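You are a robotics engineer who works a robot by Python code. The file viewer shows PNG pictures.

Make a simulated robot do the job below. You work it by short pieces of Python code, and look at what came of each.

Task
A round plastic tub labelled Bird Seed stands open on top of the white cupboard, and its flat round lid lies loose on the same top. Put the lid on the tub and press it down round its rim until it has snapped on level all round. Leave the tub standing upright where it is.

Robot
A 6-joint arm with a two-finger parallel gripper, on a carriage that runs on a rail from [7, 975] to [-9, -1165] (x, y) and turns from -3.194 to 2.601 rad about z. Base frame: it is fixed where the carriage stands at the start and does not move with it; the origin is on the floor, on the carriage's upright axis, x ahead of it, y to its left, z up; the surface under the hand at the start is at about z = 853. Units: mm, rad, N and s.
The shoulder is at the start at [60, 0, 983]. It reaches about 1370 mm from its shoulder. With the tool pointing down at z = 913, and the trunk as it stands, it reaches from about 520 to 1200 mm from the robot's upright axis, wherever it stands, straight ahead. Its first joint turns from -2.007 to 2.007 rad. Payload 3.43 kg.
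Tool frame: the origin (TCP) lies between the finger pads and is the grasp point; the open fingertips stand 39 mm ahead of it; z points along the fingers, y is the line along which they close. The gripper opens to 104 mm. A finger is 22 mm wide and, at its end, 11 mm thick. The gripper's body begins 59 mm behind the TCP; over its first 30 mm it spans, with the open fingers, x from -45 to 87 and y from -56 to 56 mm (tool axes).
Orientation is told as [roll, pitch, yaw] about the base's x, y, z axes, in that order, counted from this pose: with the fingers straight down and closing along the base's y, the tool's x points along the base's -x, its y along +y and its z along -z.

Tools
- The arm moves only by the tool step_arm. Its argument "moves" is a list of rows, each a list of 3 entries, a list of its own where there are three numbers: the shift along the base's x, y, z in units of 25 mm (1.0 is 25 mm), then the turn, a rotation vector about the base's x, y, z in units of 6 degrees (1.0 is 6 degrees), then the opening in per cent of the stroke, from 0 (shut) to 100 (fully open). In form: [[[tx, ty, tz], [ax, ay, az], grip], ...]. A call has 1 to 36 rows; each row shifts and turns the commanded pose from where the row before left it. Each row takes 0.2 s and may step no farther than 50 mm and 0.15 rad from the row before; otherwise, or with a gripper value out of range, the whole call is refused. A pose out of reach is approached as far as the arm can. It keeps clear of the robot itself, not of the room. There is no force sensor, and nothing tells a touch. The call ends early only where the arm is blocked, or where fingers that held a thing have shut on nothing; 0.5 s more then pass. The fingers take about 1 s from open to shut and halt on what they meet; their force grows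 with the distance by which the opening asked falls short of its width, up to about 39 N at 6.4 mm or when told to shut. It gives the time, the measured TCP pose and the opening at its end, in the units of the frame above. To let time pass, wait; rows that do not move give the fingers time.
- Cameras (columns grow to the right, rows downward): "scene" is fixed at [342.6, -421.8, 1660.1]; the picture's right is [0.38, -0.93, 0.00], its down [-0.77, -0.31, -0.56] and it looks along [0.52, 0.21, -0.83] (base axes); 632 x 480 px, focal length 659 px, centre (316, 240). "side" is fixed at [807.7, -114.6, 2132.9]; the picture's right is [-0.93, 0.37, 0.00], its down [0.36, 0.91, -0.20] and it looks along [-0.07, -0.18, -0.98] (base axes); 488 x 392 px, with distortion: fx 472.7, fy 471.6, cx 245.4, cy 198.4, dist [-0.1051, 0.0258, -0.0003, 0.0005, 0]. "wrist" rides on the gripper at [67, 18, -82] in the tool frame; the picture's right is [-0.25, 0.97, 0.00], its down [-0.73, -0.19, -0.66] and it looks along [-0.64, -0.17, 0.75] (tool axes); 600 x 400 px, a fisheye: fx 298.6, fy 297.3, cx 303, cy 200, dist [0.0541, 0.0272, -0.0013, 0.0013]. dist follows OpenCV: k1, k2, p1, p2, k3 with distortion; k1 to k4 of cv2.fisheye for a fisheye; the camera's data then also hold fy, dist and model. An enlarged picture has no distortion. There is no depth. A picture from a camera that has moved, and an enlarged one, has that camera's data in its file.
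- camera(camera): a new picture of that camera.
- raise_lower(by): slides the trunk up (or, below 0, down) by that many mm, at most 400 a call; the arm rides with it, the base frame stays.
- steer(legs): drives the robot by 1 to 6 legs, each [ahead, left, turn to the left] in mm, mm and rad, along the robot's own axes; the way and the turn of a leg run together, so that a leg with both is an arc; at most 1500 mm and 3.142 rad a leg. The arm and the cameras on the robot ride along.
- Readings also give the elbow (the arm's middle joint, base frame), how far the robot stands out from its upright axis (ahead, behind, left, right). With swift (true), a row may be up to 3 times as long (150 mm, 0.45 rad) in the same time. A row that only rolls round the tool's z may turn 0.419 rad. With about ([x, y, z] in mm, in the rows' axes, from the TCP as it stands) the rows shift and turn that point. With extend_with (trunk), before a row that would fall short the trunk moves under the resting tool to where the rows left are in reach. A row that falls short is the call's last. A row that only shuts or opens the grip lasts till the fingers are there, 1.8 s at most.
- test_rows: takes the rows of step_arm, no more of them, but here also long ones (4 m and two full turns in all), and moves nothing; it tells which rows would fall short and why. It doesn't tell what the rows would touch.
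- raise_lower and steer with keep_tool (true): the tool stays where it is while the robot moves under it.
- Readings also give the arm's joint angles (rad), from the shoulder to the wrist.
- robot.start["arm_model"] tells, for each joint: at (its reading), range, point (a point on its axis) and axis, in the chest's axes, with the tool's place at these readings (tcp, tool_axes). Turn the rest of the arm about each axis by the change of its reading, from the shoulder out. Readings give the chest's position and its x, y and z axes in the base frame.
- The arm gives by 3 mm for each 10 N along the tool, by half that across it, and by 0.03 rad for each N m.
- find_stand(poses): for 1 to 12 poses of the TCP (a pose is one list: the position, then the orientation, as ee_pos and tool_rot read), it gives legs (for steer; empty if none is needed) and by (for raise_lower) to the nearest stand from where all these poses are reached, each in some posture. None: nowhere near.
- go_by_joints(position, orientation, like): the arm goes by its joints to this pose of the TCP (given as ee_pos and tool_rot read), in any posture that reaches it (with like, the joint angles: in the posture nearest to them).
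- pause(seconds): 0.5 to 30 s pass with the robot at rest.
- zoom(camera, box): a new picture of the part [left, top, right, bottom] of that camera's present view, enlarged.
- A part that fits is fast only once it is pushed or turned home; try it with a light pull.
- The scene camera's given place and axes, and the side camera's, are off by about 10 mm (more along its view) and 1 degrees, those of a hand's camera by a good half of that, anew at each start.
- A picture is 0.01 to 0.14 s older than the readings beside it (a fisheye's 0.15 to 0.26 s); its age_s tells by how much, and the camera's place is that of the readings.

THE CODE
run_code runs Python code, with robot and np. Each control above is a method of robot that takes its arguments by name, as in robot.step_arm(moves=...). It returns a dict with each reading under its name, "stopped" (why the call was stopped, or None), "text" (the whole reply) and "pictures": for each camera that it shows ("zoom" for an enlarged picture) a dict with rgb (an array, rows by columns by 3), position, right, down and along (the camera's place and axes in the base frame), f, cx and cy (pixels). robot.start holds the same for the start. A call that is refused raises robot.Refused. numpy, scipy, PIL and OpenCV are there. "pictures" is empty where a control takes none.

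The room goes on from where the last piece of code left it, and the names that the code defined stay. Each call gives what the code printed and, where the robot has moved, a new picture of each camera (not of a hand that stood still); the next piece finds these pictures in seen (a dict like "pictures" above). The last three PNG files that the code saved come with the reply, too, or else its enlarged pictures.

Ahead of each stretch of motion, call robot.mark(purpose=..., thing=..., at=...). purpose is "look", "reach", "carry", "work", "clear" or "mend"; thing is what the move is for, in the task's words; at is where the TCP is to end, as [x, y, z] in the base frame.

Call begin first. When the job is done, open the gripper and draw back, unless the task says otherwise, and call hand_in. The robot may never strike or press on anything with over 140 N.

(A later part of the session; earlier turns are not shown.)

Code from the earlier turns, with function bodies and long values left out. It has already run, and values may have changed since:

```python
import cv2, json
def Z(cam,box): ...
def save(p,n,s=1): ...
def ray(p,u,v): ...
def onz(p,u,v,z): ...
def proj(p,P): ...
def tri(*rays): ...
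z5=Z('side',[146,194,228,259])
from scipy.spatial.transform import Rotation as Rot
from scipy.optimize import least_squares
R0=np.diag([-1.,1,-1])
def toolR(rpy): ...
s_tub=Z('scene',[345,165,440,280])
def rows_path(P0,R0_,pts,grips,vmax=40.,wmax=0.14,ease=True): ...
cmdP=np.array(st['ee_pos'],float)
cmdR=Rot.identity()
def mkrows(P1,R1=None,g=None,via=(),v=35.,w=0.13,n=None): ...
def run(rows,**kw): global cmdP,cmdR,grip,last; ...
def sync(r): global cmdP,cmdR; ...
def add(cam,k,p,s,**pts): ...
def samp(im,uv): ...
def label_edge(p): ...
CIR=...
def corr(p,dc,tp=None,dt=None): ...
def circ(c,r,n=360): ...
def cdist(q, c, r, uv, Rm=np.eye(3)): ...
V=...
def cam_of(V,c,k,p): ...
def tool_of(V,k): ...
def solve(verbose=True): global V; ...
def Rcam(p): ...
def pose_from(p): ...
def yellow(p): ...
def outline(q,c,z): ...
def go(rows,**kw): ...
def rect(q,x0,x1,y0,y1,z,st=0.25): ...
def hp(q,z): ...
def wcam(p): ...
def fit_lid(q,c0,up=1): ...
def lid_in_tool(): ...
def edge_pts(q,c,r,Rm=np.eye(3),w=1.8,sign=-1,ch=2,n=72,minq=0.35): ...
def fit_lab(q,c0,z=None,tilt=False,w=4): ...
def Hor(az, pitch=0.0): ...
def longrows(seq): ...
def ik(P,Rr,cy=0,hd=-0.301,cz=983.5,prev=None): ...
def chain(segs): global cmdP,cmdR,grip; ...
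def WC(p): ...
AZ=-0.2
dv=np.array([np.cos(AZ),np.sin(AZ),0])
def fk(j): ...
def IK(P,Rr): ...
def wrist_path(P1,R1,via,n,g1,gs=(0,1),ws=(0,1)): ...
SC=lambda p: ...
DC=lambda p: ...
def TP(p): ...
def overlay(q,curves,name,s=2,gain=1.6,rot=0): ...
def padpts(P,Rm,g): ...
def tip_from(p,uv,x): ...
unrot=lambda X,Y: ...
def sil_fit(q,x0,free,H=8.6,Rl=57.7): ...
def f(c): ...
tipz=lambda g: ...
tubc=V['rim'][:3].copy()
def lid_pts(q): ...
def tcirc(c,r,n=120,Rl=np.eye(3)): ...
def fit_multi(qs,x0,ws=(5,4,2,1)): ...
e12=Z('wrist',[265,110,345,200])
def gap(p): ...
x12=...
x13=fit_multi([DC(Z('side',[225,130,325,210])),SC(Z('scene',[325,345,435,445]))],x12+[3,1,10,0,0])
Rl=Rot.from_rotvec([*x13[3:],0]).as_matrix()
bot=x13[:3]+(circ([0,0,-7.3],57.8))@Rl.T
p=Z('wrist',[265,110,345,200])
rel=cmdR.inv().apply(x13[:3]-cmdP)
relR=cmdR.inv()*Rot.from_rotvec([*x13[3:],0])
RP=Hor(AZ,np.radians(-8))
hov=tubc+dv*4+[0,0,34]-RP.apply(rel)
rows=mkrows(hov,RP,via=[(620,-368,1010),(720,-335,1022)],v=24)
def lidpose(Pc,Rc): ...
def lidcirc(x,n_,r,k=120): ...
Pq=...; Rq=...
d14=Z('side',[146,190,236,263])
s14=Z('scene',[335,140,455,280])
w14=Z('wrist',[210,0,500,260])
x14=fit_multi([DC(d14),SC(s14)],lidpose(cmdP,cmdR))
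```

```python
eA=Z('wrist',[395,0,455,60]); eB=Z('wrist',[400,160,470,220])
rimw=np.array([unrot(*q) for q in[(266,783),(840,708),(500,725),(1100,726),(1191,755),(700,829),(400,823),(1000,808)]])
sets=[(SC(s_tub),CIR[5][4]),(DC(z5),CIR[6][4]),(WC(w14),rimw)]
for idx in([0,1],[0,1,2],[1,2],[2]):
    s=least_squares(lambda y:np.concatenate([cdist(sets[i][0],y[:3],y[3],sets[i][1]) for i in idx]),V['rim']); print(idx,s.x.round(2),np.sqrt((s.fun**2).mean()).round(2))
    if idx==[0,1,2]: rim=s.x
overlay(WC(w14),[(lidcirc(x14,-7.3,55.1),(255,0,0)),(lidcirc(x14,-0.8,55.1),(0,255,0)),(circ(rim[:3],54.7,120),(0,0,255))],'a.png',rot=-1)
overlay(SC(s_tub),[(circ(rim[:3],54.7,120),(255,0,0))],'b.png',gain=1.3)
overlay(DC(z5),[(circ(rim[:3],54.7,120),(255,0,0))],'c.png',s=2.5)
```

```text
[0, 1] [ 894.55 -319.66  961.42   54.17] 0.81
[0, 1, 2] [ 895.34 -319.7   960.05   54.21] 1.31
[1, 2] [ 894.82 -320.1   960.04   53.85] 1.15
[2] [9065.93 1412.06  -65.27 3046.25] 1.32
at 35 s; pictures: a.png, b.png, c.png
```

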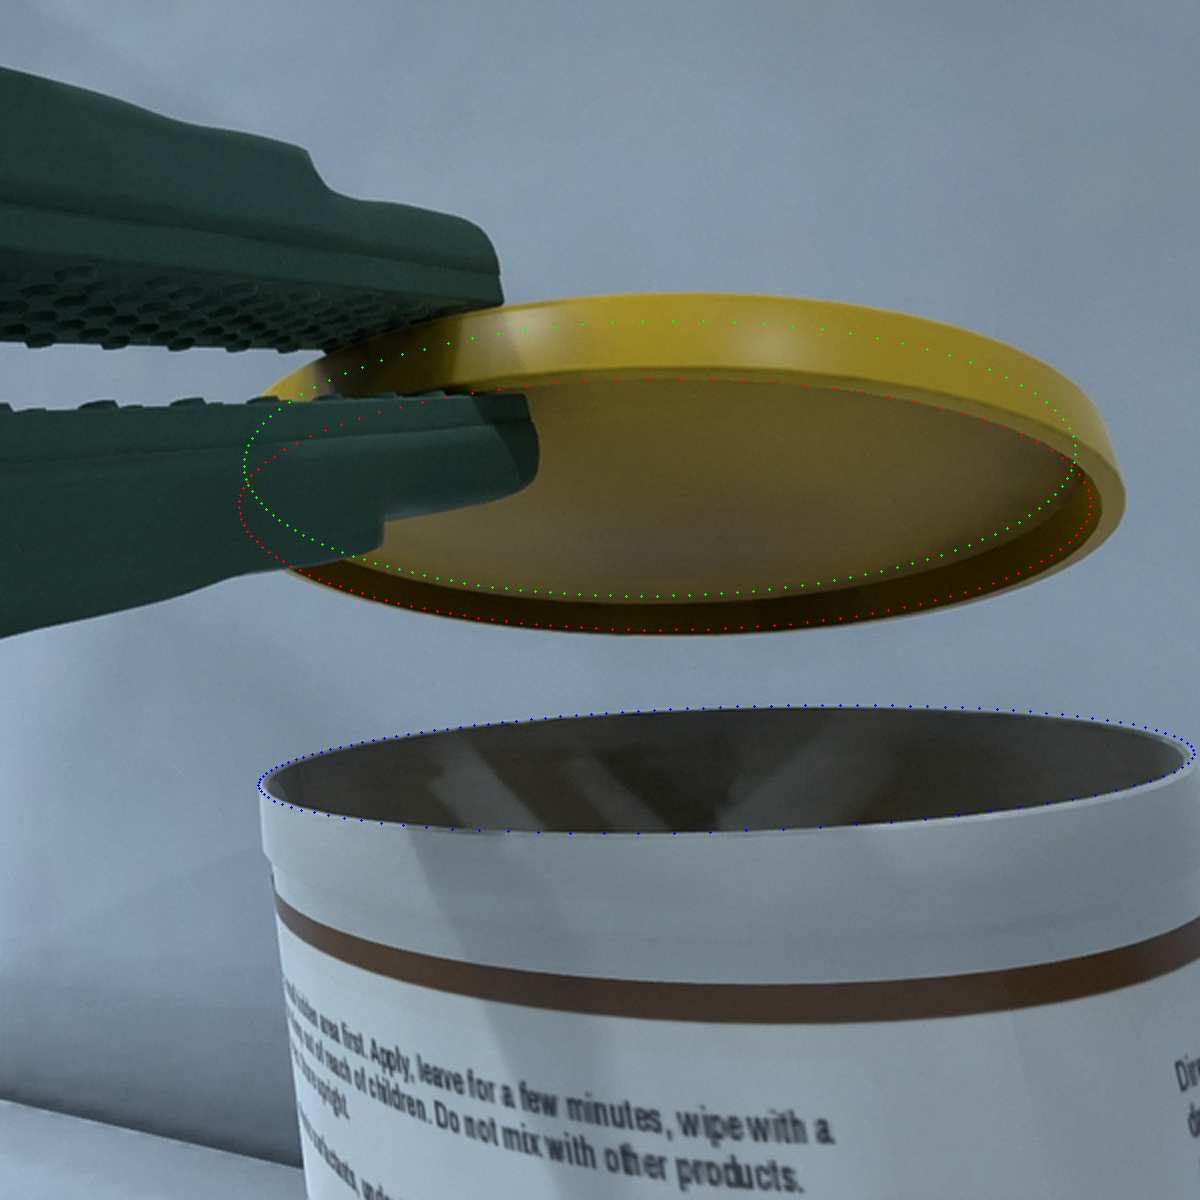

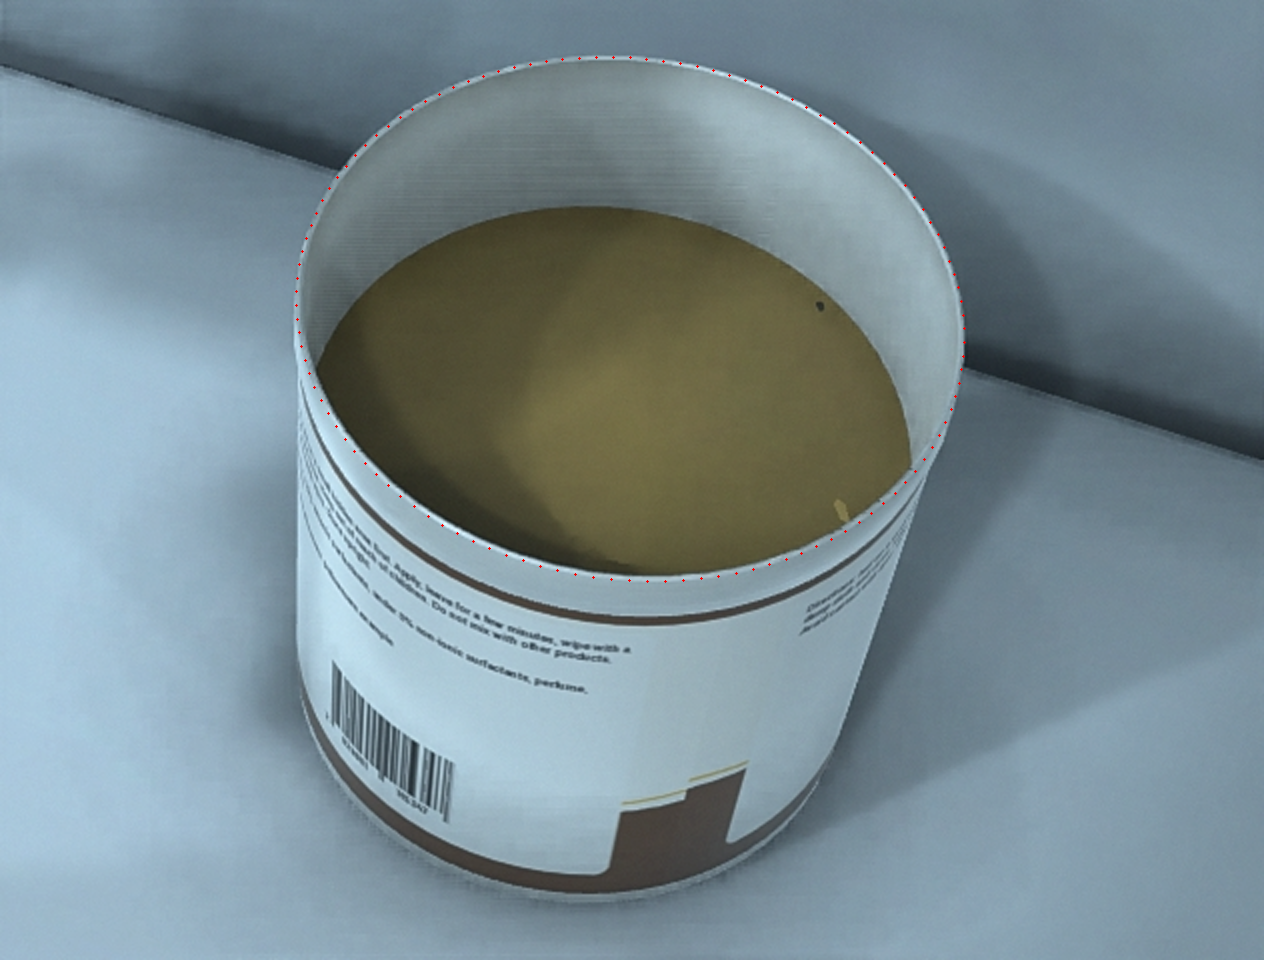

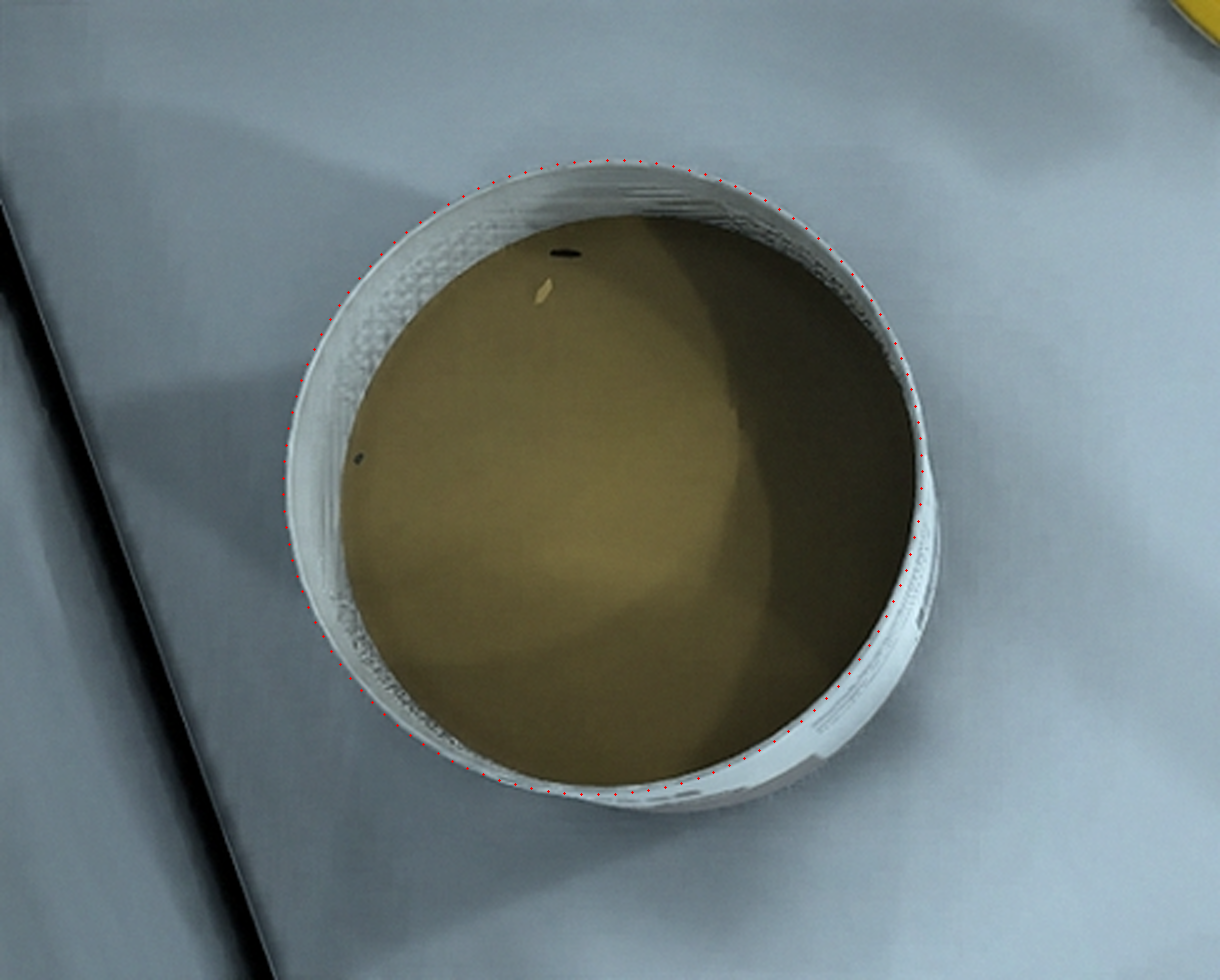

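```python
tubc=np.array([895.0,-319.7,960.4])
T=cmdP+[0.4,-2.2,-18.0]
robot.mark(purpose='carry',thing='lid',at=list(map(float,T)))
r15=go(mkrows(T,via=[cmdP+[0.4,-2.4,-6]],v=6)+[[[0,0,0],[0,0,0],0]])
def look(x0,wbox=[210,0,500,260]):
    d=Z('side',[146,190,236,263]); s=Z('scene',[335,150,455,280]); w=Z('wrist',wbox)
    x=fit_multi([DC(d),SC(s)],x0); e=x[:3]-tubc; print('offset along/left/up',round(e@dv,2),round(e@np.cross([0,0,1],dv),2),round(e[2],2))
    return x,d,s,w
x15,d15,s15,w15=look(x14+[0.4,-2.2,-18,0,0])
overlay(WC(w15),[],'a.png',rot=-1); save(s15,'b.png',1.5)
```

```text
t 36.6 cmd [ 834.3 -308.2  986.3] ee [833.8, -307.6, 986.5] [-1.717, 0.003, 1.371] grip 10.8 stopped None
lab [ 898.74 -320.97  976.93] tilt [ 2.92 14.49] [72, 65] med 0.14
offset along/left/up 3.92 -0.5 16.53
at 37 s; pictures: scene, wrist, side, a.png, b.png
```

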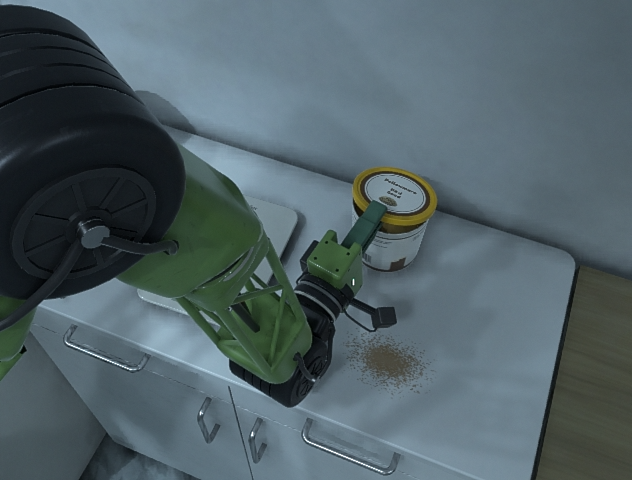

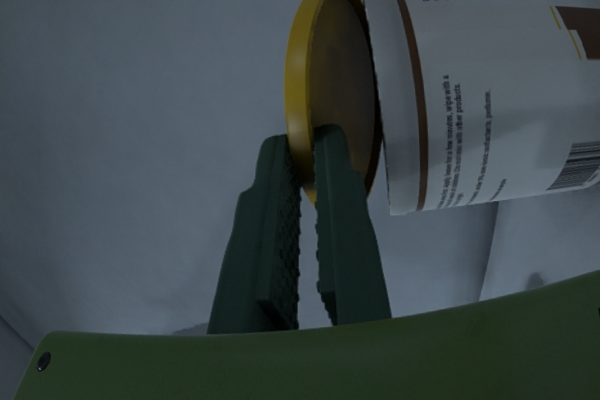

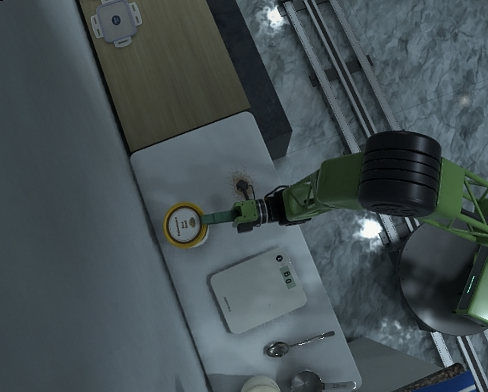

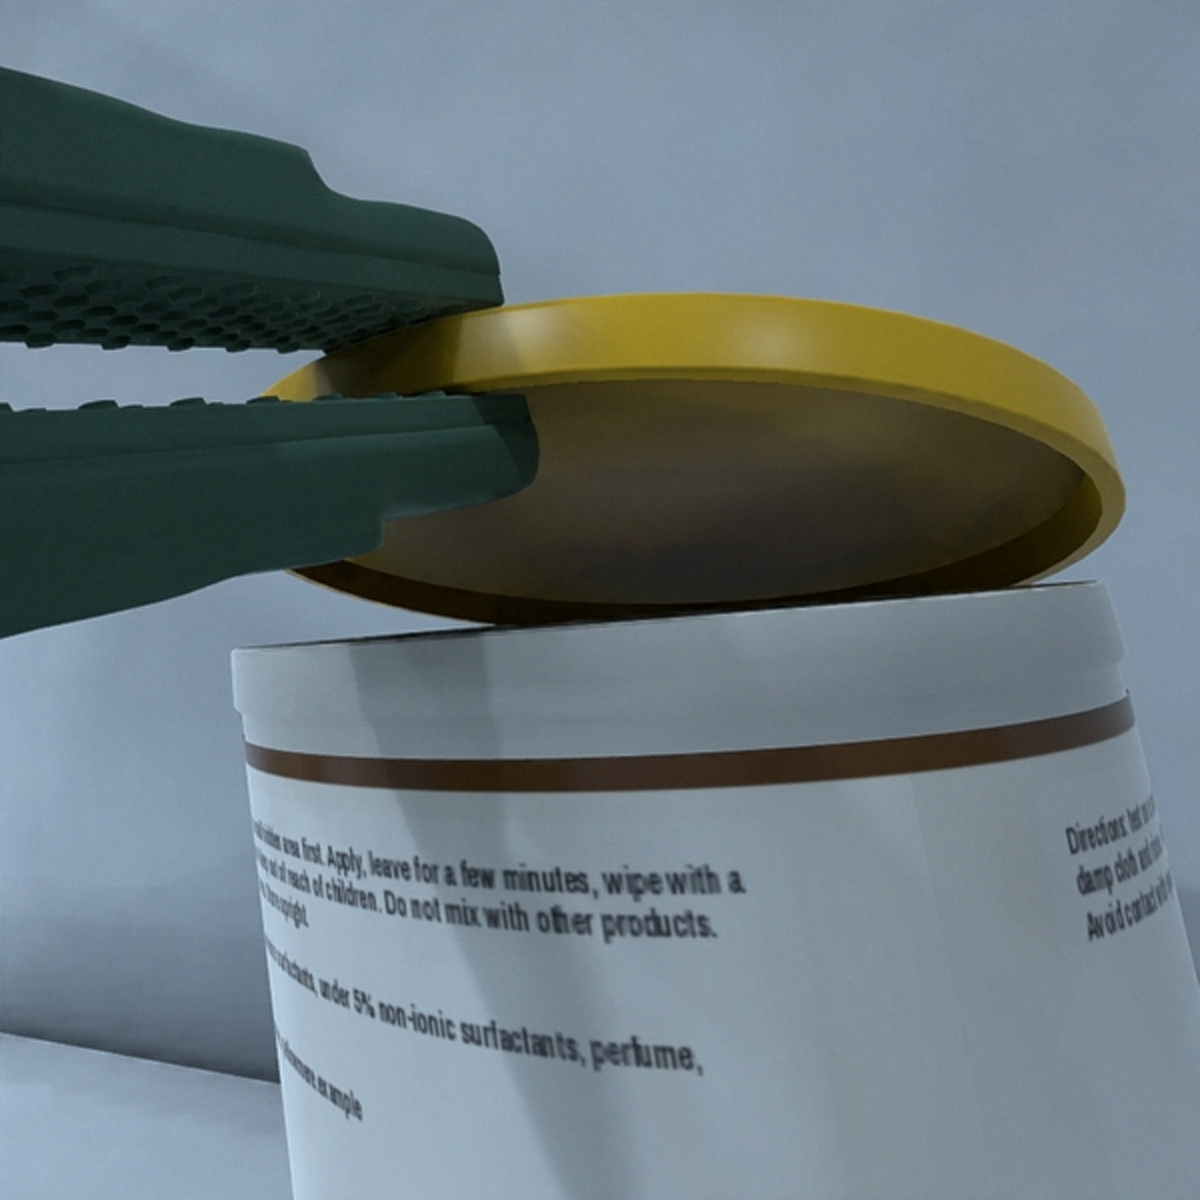

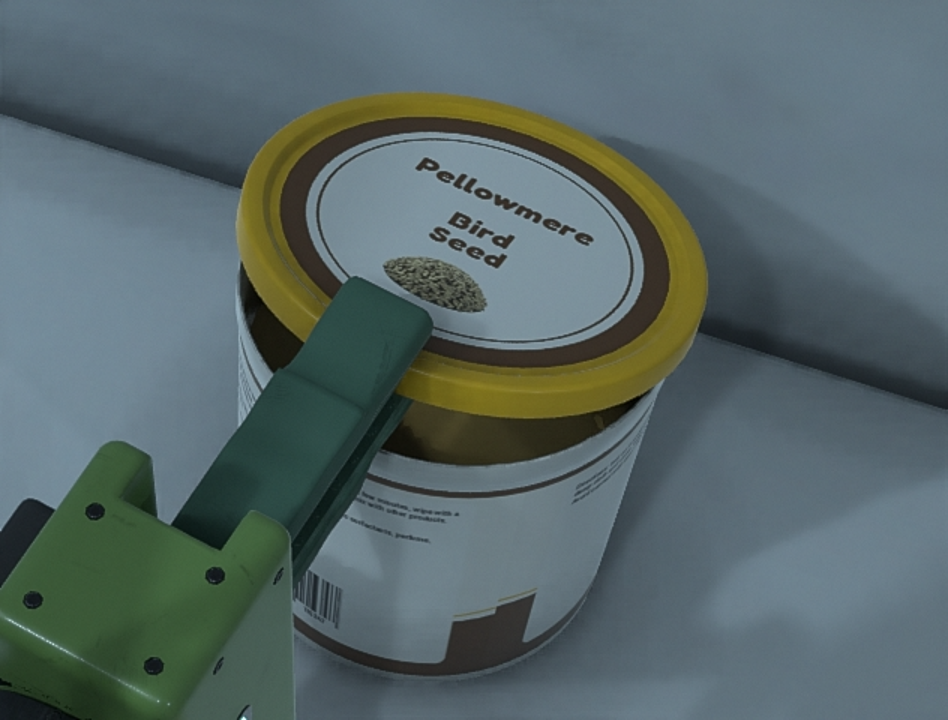

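```python
robot.mark(purpose='clear',thing='lid',at=list(map(float,cmdP-dv*32+[0,0,-4])))
r16=go([[[0,0,-1.2/25],[0,0,0],0],[[0,0,0],[0,0,0],17],[[0,0,-1/25],[0,0,0],17],[[0,0,0],[0,0,0],17],[[0,0,0],[0,0,0],17]])
x16,d16,s16,w16=look(x15+[0.5,0,-3.5,-0.01,-0.04])
overlay(WC(w16),[],'a.png',rot=-1); save(s16,'b.png',1.5)
```

```text
t 37.8 cmd [ 834.3 -308.2  984.1] ee [834.9, -307.4, 984.3] [-1.717, 0.003, 1.371] grip 17.9 stopped None
lab [ 898.97 -321.02  973.12] tilt [ 2.22 11.81] [72, 65] med 0.15
offset along/left/up 4.16 -0.5 12.72
at 38 s; pictures: scene, wrist, side, a.png, b.png
```

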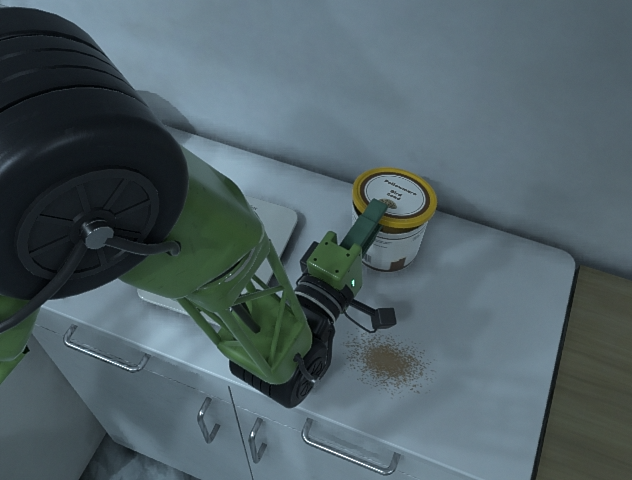

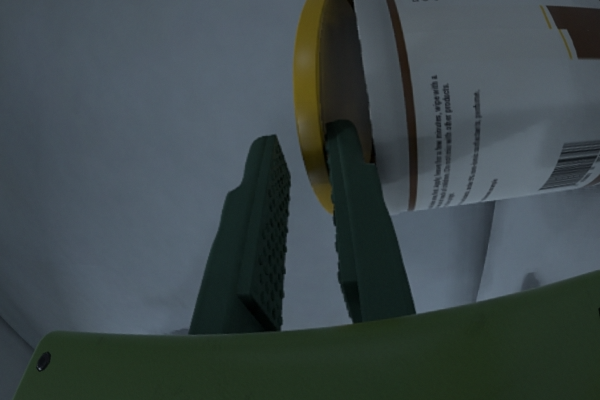

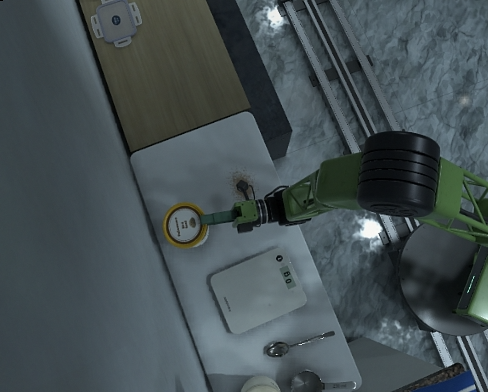

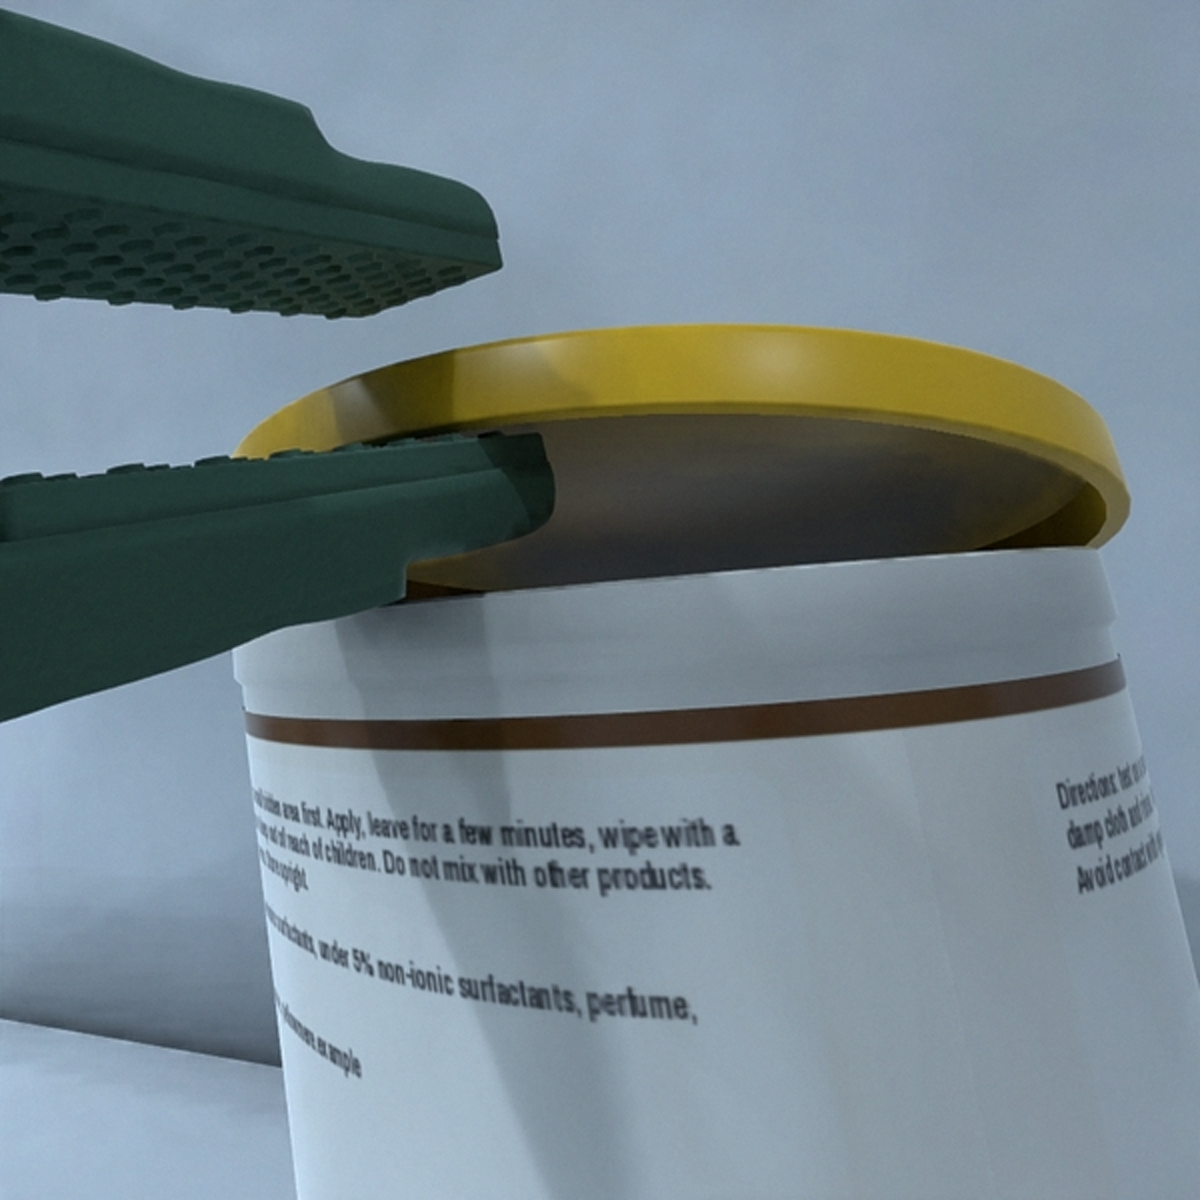

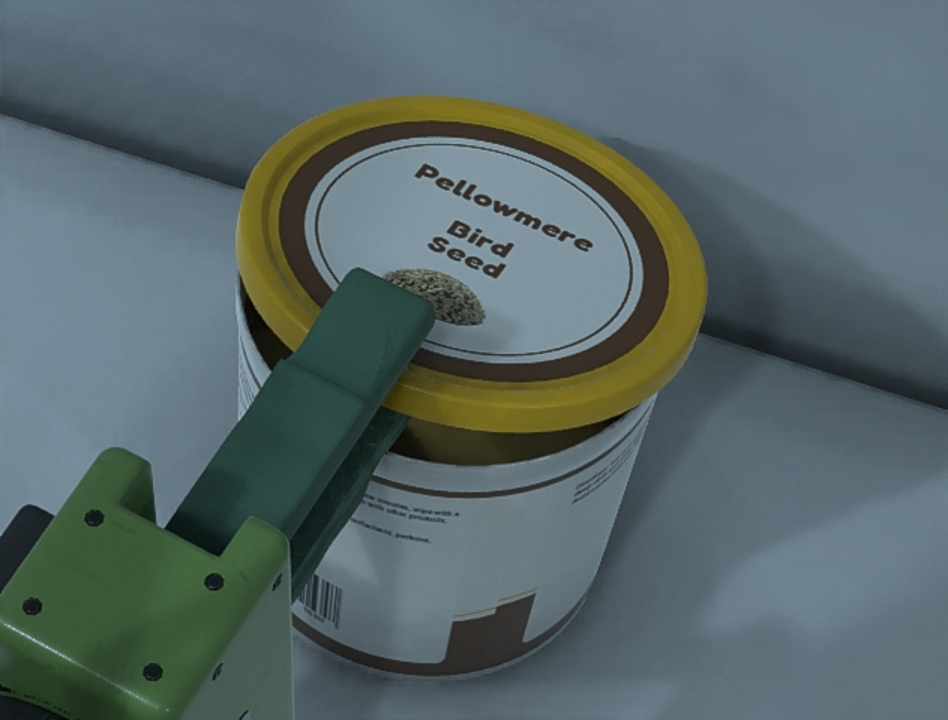

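```python
r17=go(mkrows(cmdP-dv*28+[0,0,-4.5],v=4)+[[[0,0,0],[0,0,0],17]])
x17,d17,s17,w17=look(np.r_[tubc+[0.5,0,4],0,0.02])
overlay(WC(w17),[],'a.png',rot=-1); save(s17,'b.png',1.5)
```

```text
t 40.0 cmd [ 806.9 -302.6  979.6] ee [808.3, -303.1, 980.1] [-1.717, 0.003, 1.371] grip 17.4 stopped None
lab [ 895.56 -319.6   963.83] tilt [ 0.2  -0.23] [72, 72] med 0.16
offset along/left/up 0.52 0.21 3.43
at 40 s; pictures: scene, wrist, side, a.png, b.png
```

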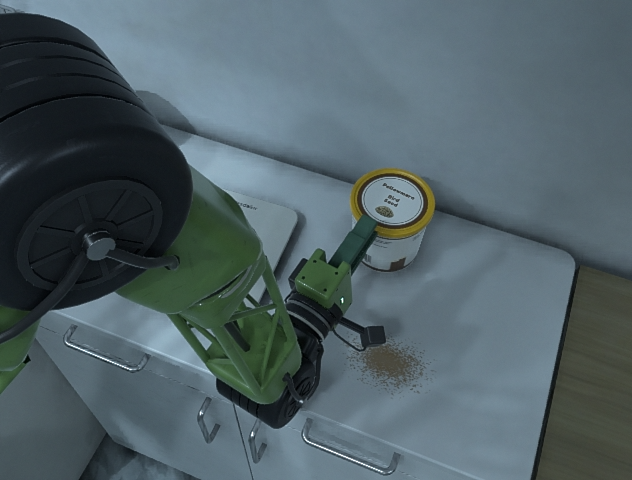

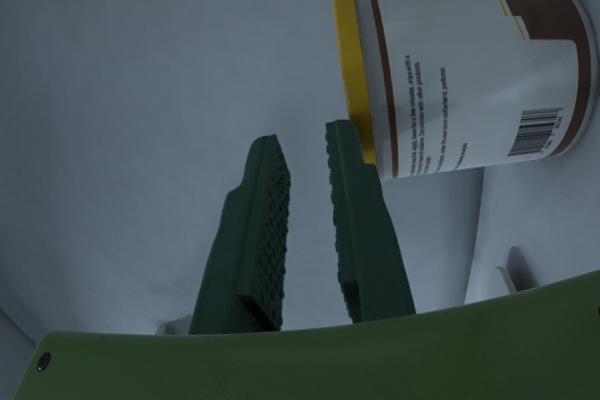

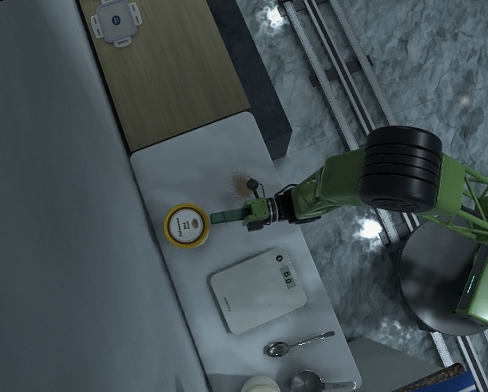

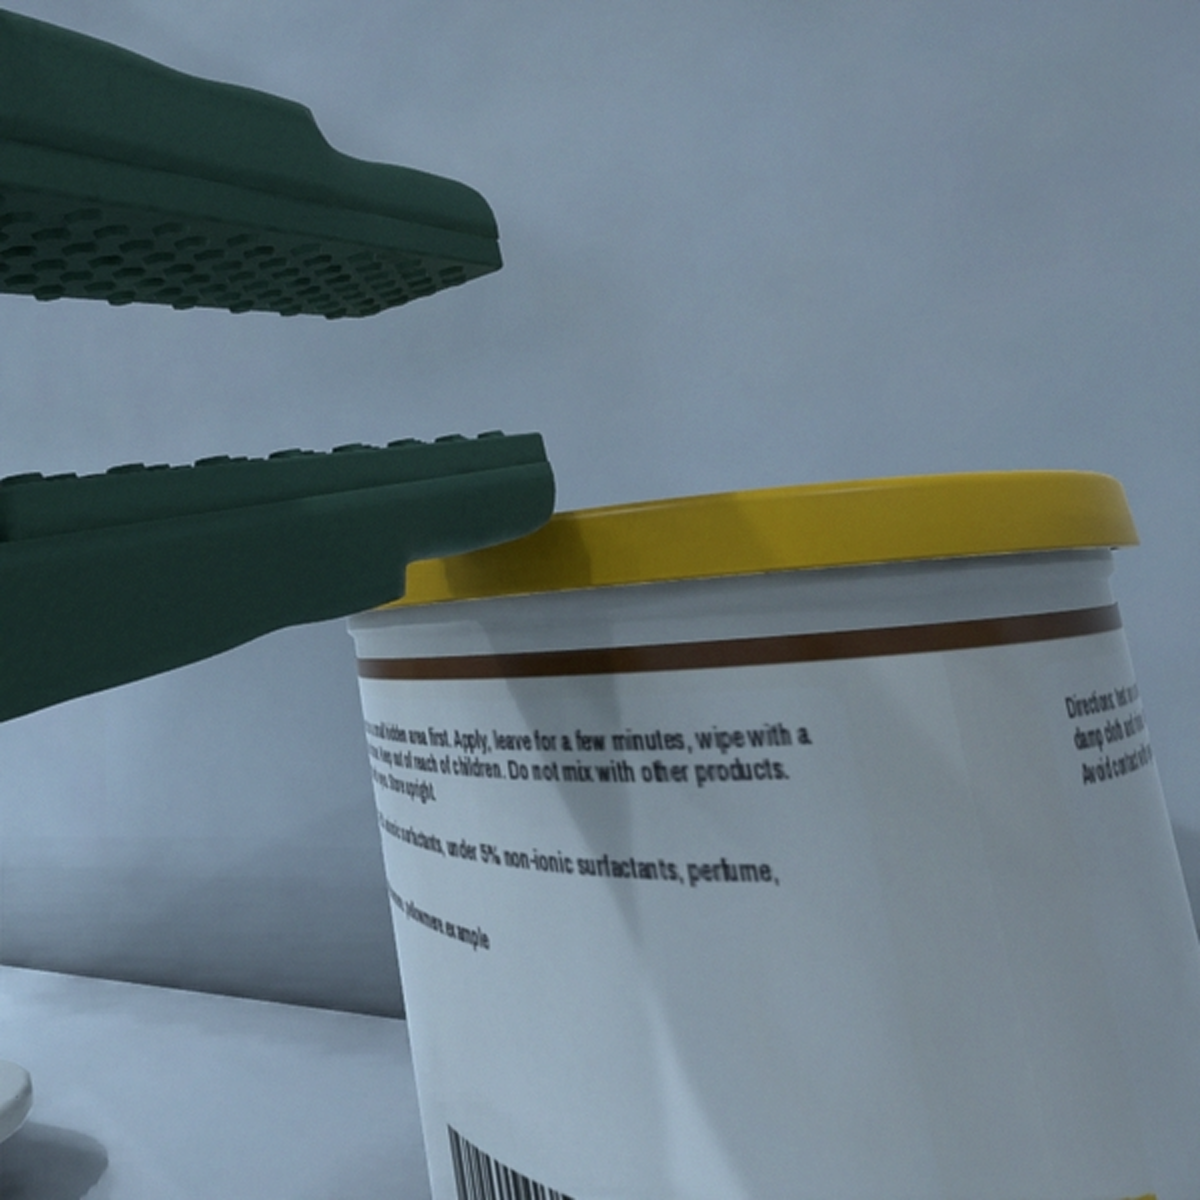

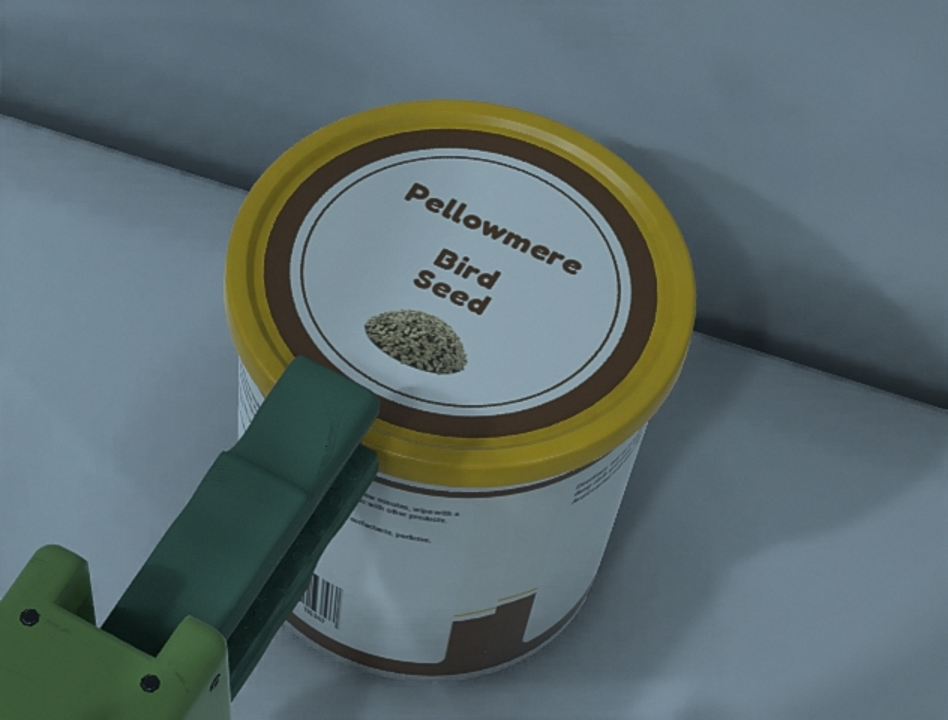

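```python
q=SC(s_tub); print('base radius',[np.hypot(*(onz(q,u/2,v/2,854.3)-tubc)[:2]).round(1) for u,v in[(590,901),(450,869),(730,869)]])
lam=np.radians(15); RV=Rot.from_euler('y',-lam)
Mv=RV.as_matrix()@R0; print(Mv.round(2)); tipoff=Mv@np.array([11,0,19.6]); lidtop=964.8
def spot(deg,h,r=50): 
    a=np.radians(deg); return np.array([tubc[0]+r*np.cos(a),tubc[1]+r*np.sin(a),lidtop+h])-tipoff
A=spot(180,10); print(A)
rows,log=wrist_path(A,RV,[(800,-305,1030)],19,0)
print(log.round(2)); print(robot.test_rows(moves=rows)['text'])
ref17=dict(s=Z('scene',[345,160,445,245]),w=Z('wrist',[320,0,420,100]))
```

```text
base radius [np.float64(47.6), np.float64(47.4), np.float64(48.3)]
[[-0.97  0.    0.26]
 [ 0.    1.    0.  ]
 [-0.26  0.   -0.97]]
[ 850.55233081 -319.7         996.57915569]
[[ 806.56 -302.76  982.3   844.5  -311.08  985.88   -0.25    0.84    2.14   -0.36   -1.51   -1.49    2.76    0.05]
 [ 806.15 -303.1   987.38  843.97 -312.64  987.41   -0.25    0.8     2.15   -0.33   -1.39   -1.45    5.11    0.1 ]
 [ 806.09 -303.52  991.95  843.45 -314.19  988.57   -0.26    0.77    2.15   -0.3    -1.27   -1.4     4.59    0.1 ]
 [ 806.39 -304.01  996.    843.   -315.69  989.36   -0.27    0.73    2.15   -0.26   -1.15   -1.35    4.09    0.1 ]
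 [ 807.04 -304.58  999.54  842.65 -317.13  989.78   -0.28    0.71    2.14   -0.23   -1.02   -1.31    3.64    0.1 ]
 [ 808.05 -305.22 1002.55  842.43 -318.49  989.81   -0.29    0.68    2.12   -0.2    -0.9    -1.26    3.24    0.1 ]
 [ 809.41 -305.94 1005.05  842.37 -319.74  989.43   -0.3     0.66    2.1    -0.16   -0.78   -1.21    2.94    0.1 ]
 [ 811.13 -306.74 1007.03  842.5  -320.85  988.66   -0.31    0.64    2.07   -0.13   -0.66   -1.17    2.74    0.1 ]
 [ 813.2  -307.61 1008.5   842.83 -321.8   987.49   -0.32    0.63    2.04   -0.1    -0.53   -1.12    2.68    0.11]
 [ 815.62 -308.56 1009.44  843.39 -322.56  985.91   -0.33    0.62    2.01   -0.06   -0.41   -1.07    2.77    0.11]
 [ 818.4  -309.59 1009.87  844.21 -323.11  983.95   -0.33    0.62    1.97   -0.03   -0.29   -1.03    2.99    0.11]
 [ 821.53 -310.69 1009.78  845.3  -323.43  981.61   -0.33    0.62    1.93    0.     -0.17   -0.98    3.32    0.11]
 [ 825.02 -311.87 1009.17  846.69 -323.51  978.91   -0.33    0.62    1.88    0.04   -0.04   -0.93    3.73    0.11]
 [ 828.87 -313.12 1008.05  848.41 -323.34  975.88   -0.33    0.63    1.83    0.07    0.08   -0.89    4.2     0.11]
 [ 833.07 -314.45 1006.41  850.46 -322.92  972.54   -0.33    0.64    1.78    0.1     0.2    -0.84    4.7     0.12]
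 [ 837.62 -315.85 1004.25  852.89 -322.26  968.93   -0.33    0.66    1.72    0.13    0.32   -0.79    5.23    0.12]
 [ 842.53 -317.34 1001.57  855.69 -321.38  965.08   -0.32    0.68    1.67    0.17    0.45   -0.75    5.78    0.12]
 [ 847.79 -318.89  998.37  858.89 -320.3   961.01   -0.31    0.7     1.61    0.2     0.57   -0.7     6.35    0.12]
 [ 850.55 -319.7   996.58  860.65 -319.7   958.91   -0.31    0.72    1.58    0.22    0.63   -0.68    3.39    0.06]]
every row is in reach
at 40 s; pictures: scene, wrist, side, 176_zoom.png, 177_zoom.png
```

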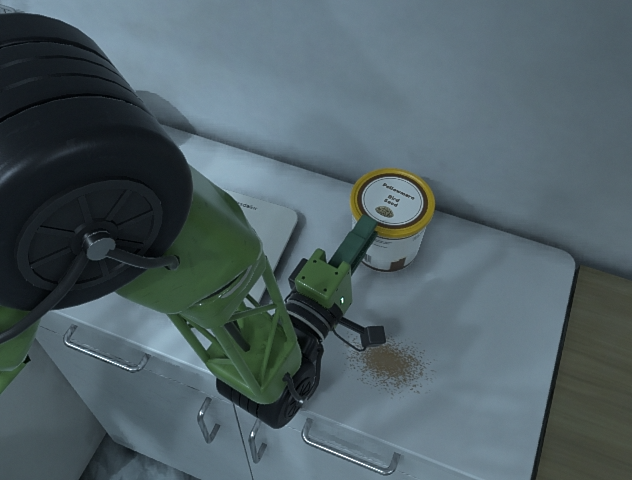

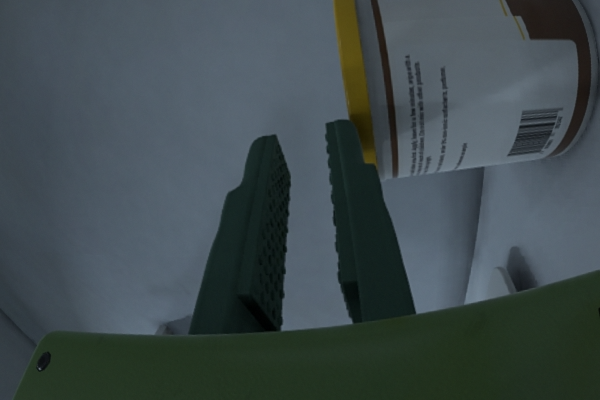

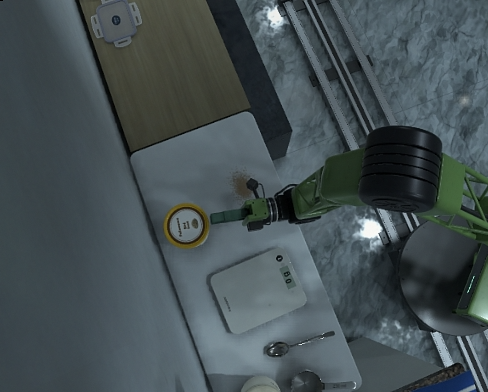

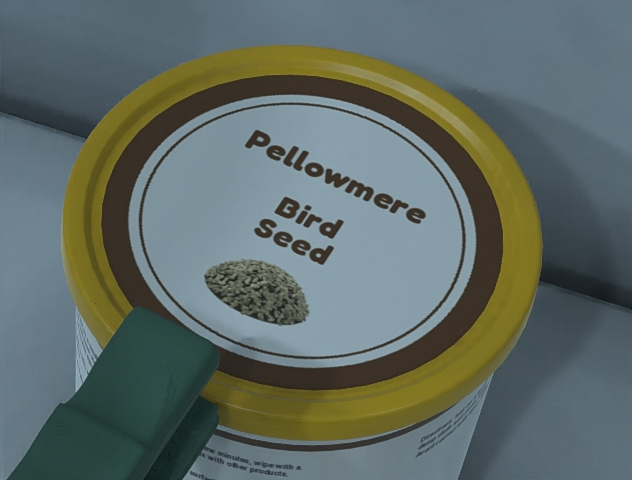

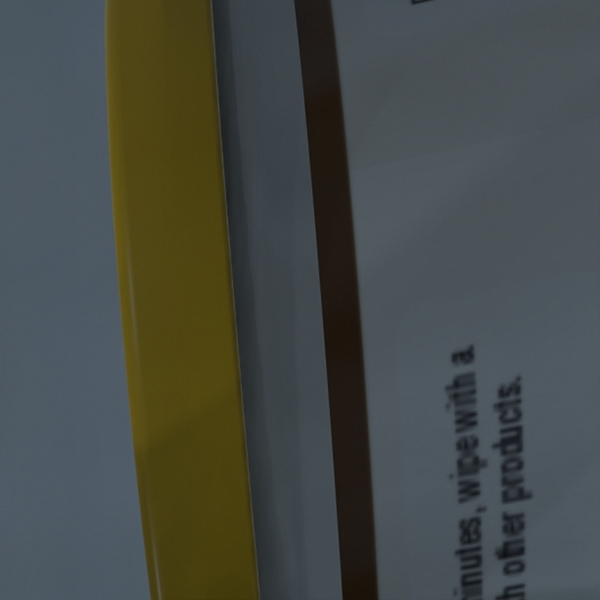

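```python
robot.mark(purpose='reach',thing='lid rim',at=list(map(float,A)))
r18=go(rows); print(r18['joint angles'])
x18,d18,s18,w18=look(x17,[150,40,450,340])
print(TP(w18)[0]); q=wcam(w18); P,Rm=TP(w18)
xw=fit_lab(WC(w18),x18,tilt=True,w=3)
overlay(WC(w18),[],'a.png',rot=2,s=1.5); save(s18,'b.png',1.5); save(d18,'c.png',2)
```

```text
t 44.2 cmd [ 850.6 -319.7  996.6] ee [850.2, -319.2, 997.1] [-0.007, -0.261, 0.006] grip 0.0 stopped None
[-0.312, 0.717, 0.0, 1.574, 0.208, 0.63, -0.672]
lab [ 895.79 -319.8   962.  ] tilt [-1.03  1.72] [50, 25] med 0.16
offset along/left/up 0.8 0.06 1.6
[ 849.03501897 -320.47750746  997.53596681]
lab [ 893.68 -319.53  963.95] tilt [0.15 0.11] n 51 med 0.05
at 44 s; pictures: scene, wrist, side, a.png, b.png, c.png
```

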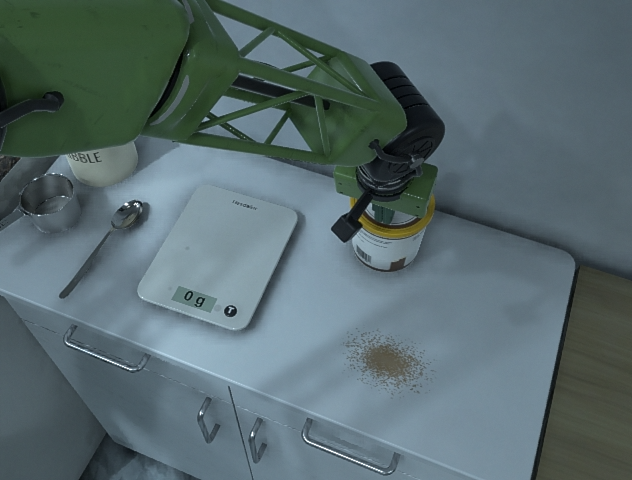

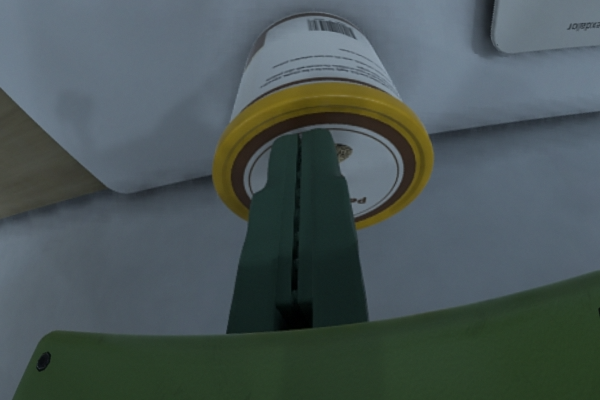

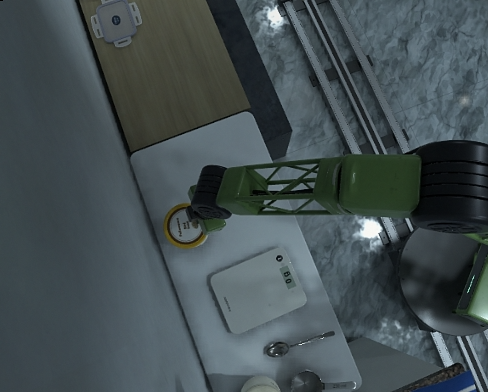

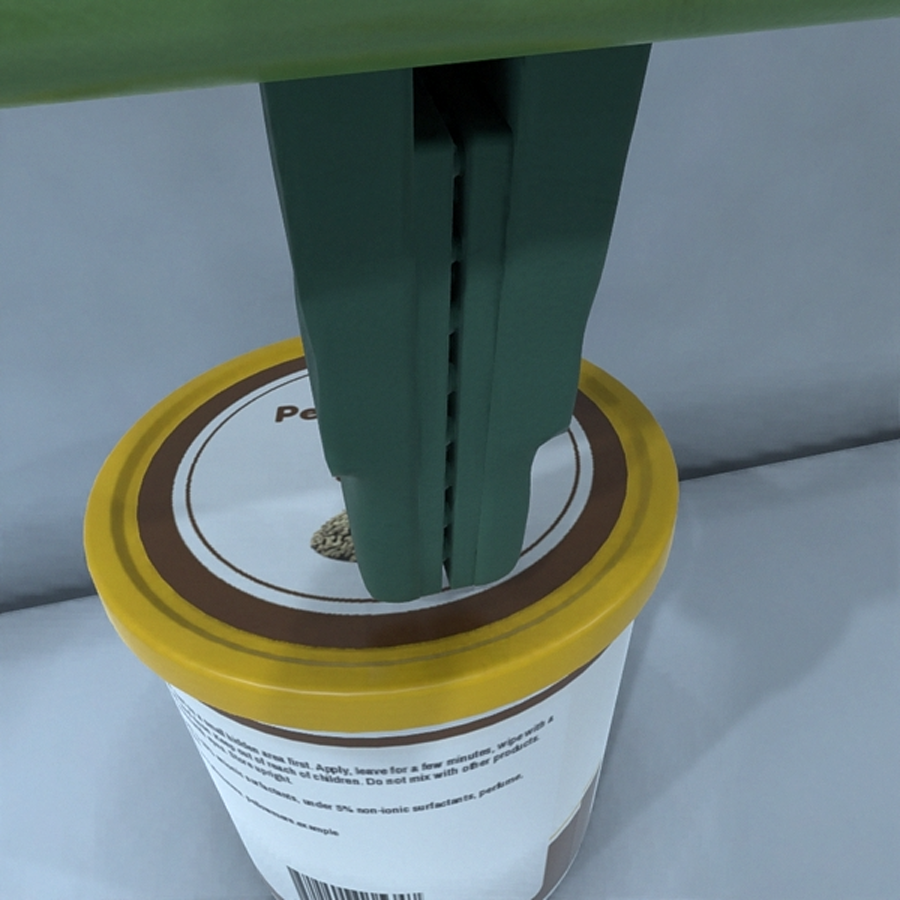

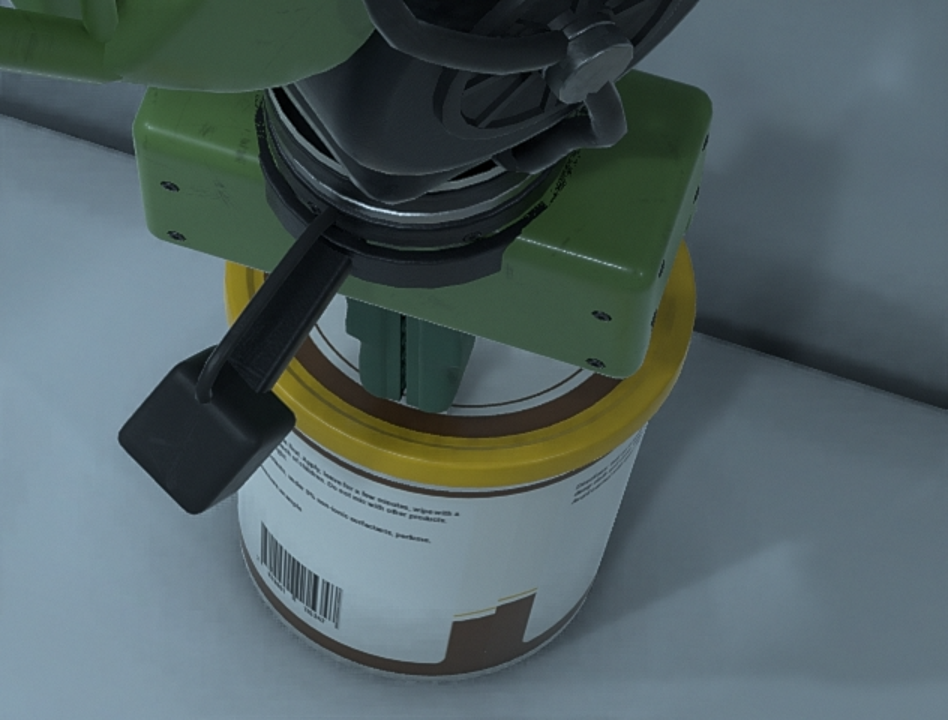

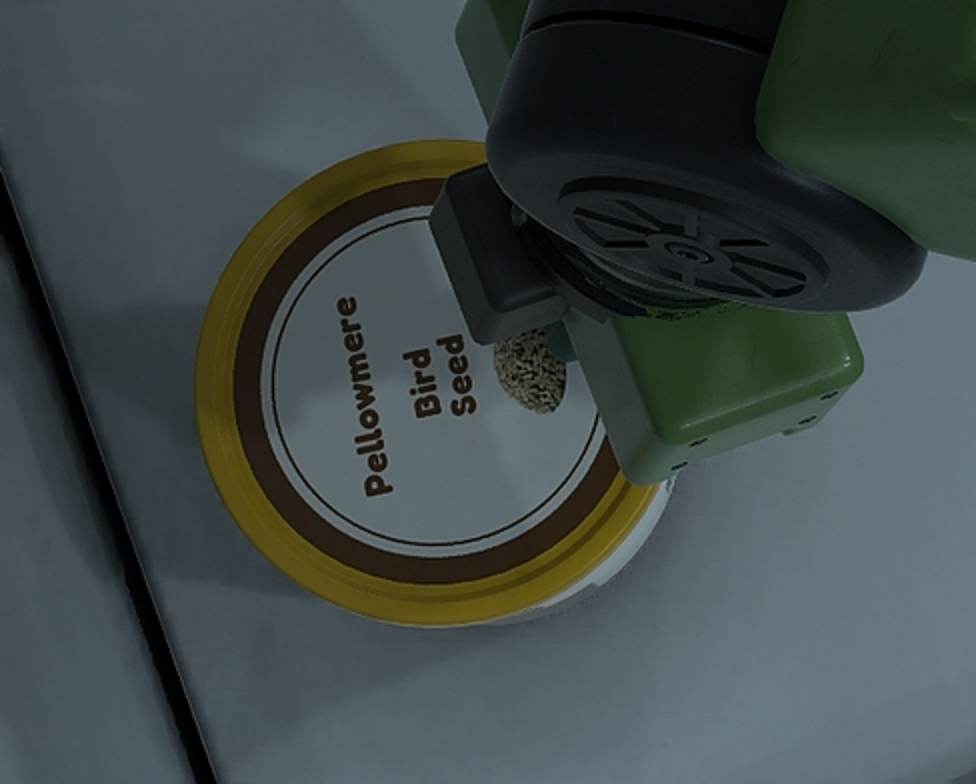

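```python
def R_(d,g=0): return [[float(v)/25 for v in d],[0,0,0],g]
robot.mark(purpose='work',thing='lid rim',at=list(map(float,spot(180,-2))))
r19=go([R_(d) for d in[(0.5,0,-6),(0,0,-4.5),(0.3,0,-4),(0.45,0,-4),(0.45,0,-4),(0,0,0),(0,0,0)]])
def look2(x0):
    s=Z('scene',[335,150,455,280]); w=Z('wrist',[130,0,480,300]); d=Z('side',[146,190,236,263])
    x=fit_lab(WC(w),x0,tilt=True,w=3); print('pose',TP(w)[0].round(1),pose_from(w)['tool_rot'].round(3))
    overlay(WC(w),[],'a.png',rot=2,s=1.5); save(s,'b.png',1.5)
    return x,s,w,d
x19,s19,w19,d19=look2(xw)
```

```text
t 45.6 cmd [ 852.3 -319.7  974.1] ee [851.1, -318.5, 985.5] [-0.009, -0.26, 0.008] grip 0.0 stopped None
lab [ 894.25 -321.01  964.8 ] tilt [-0.02 -2.26] n 45 med 0.05
pose [ 851.1 -320.5  986.7] [-0.006 -0.261  0.004]
at 46 s; pictures: scene, wrist, side, a.png, b.png
```

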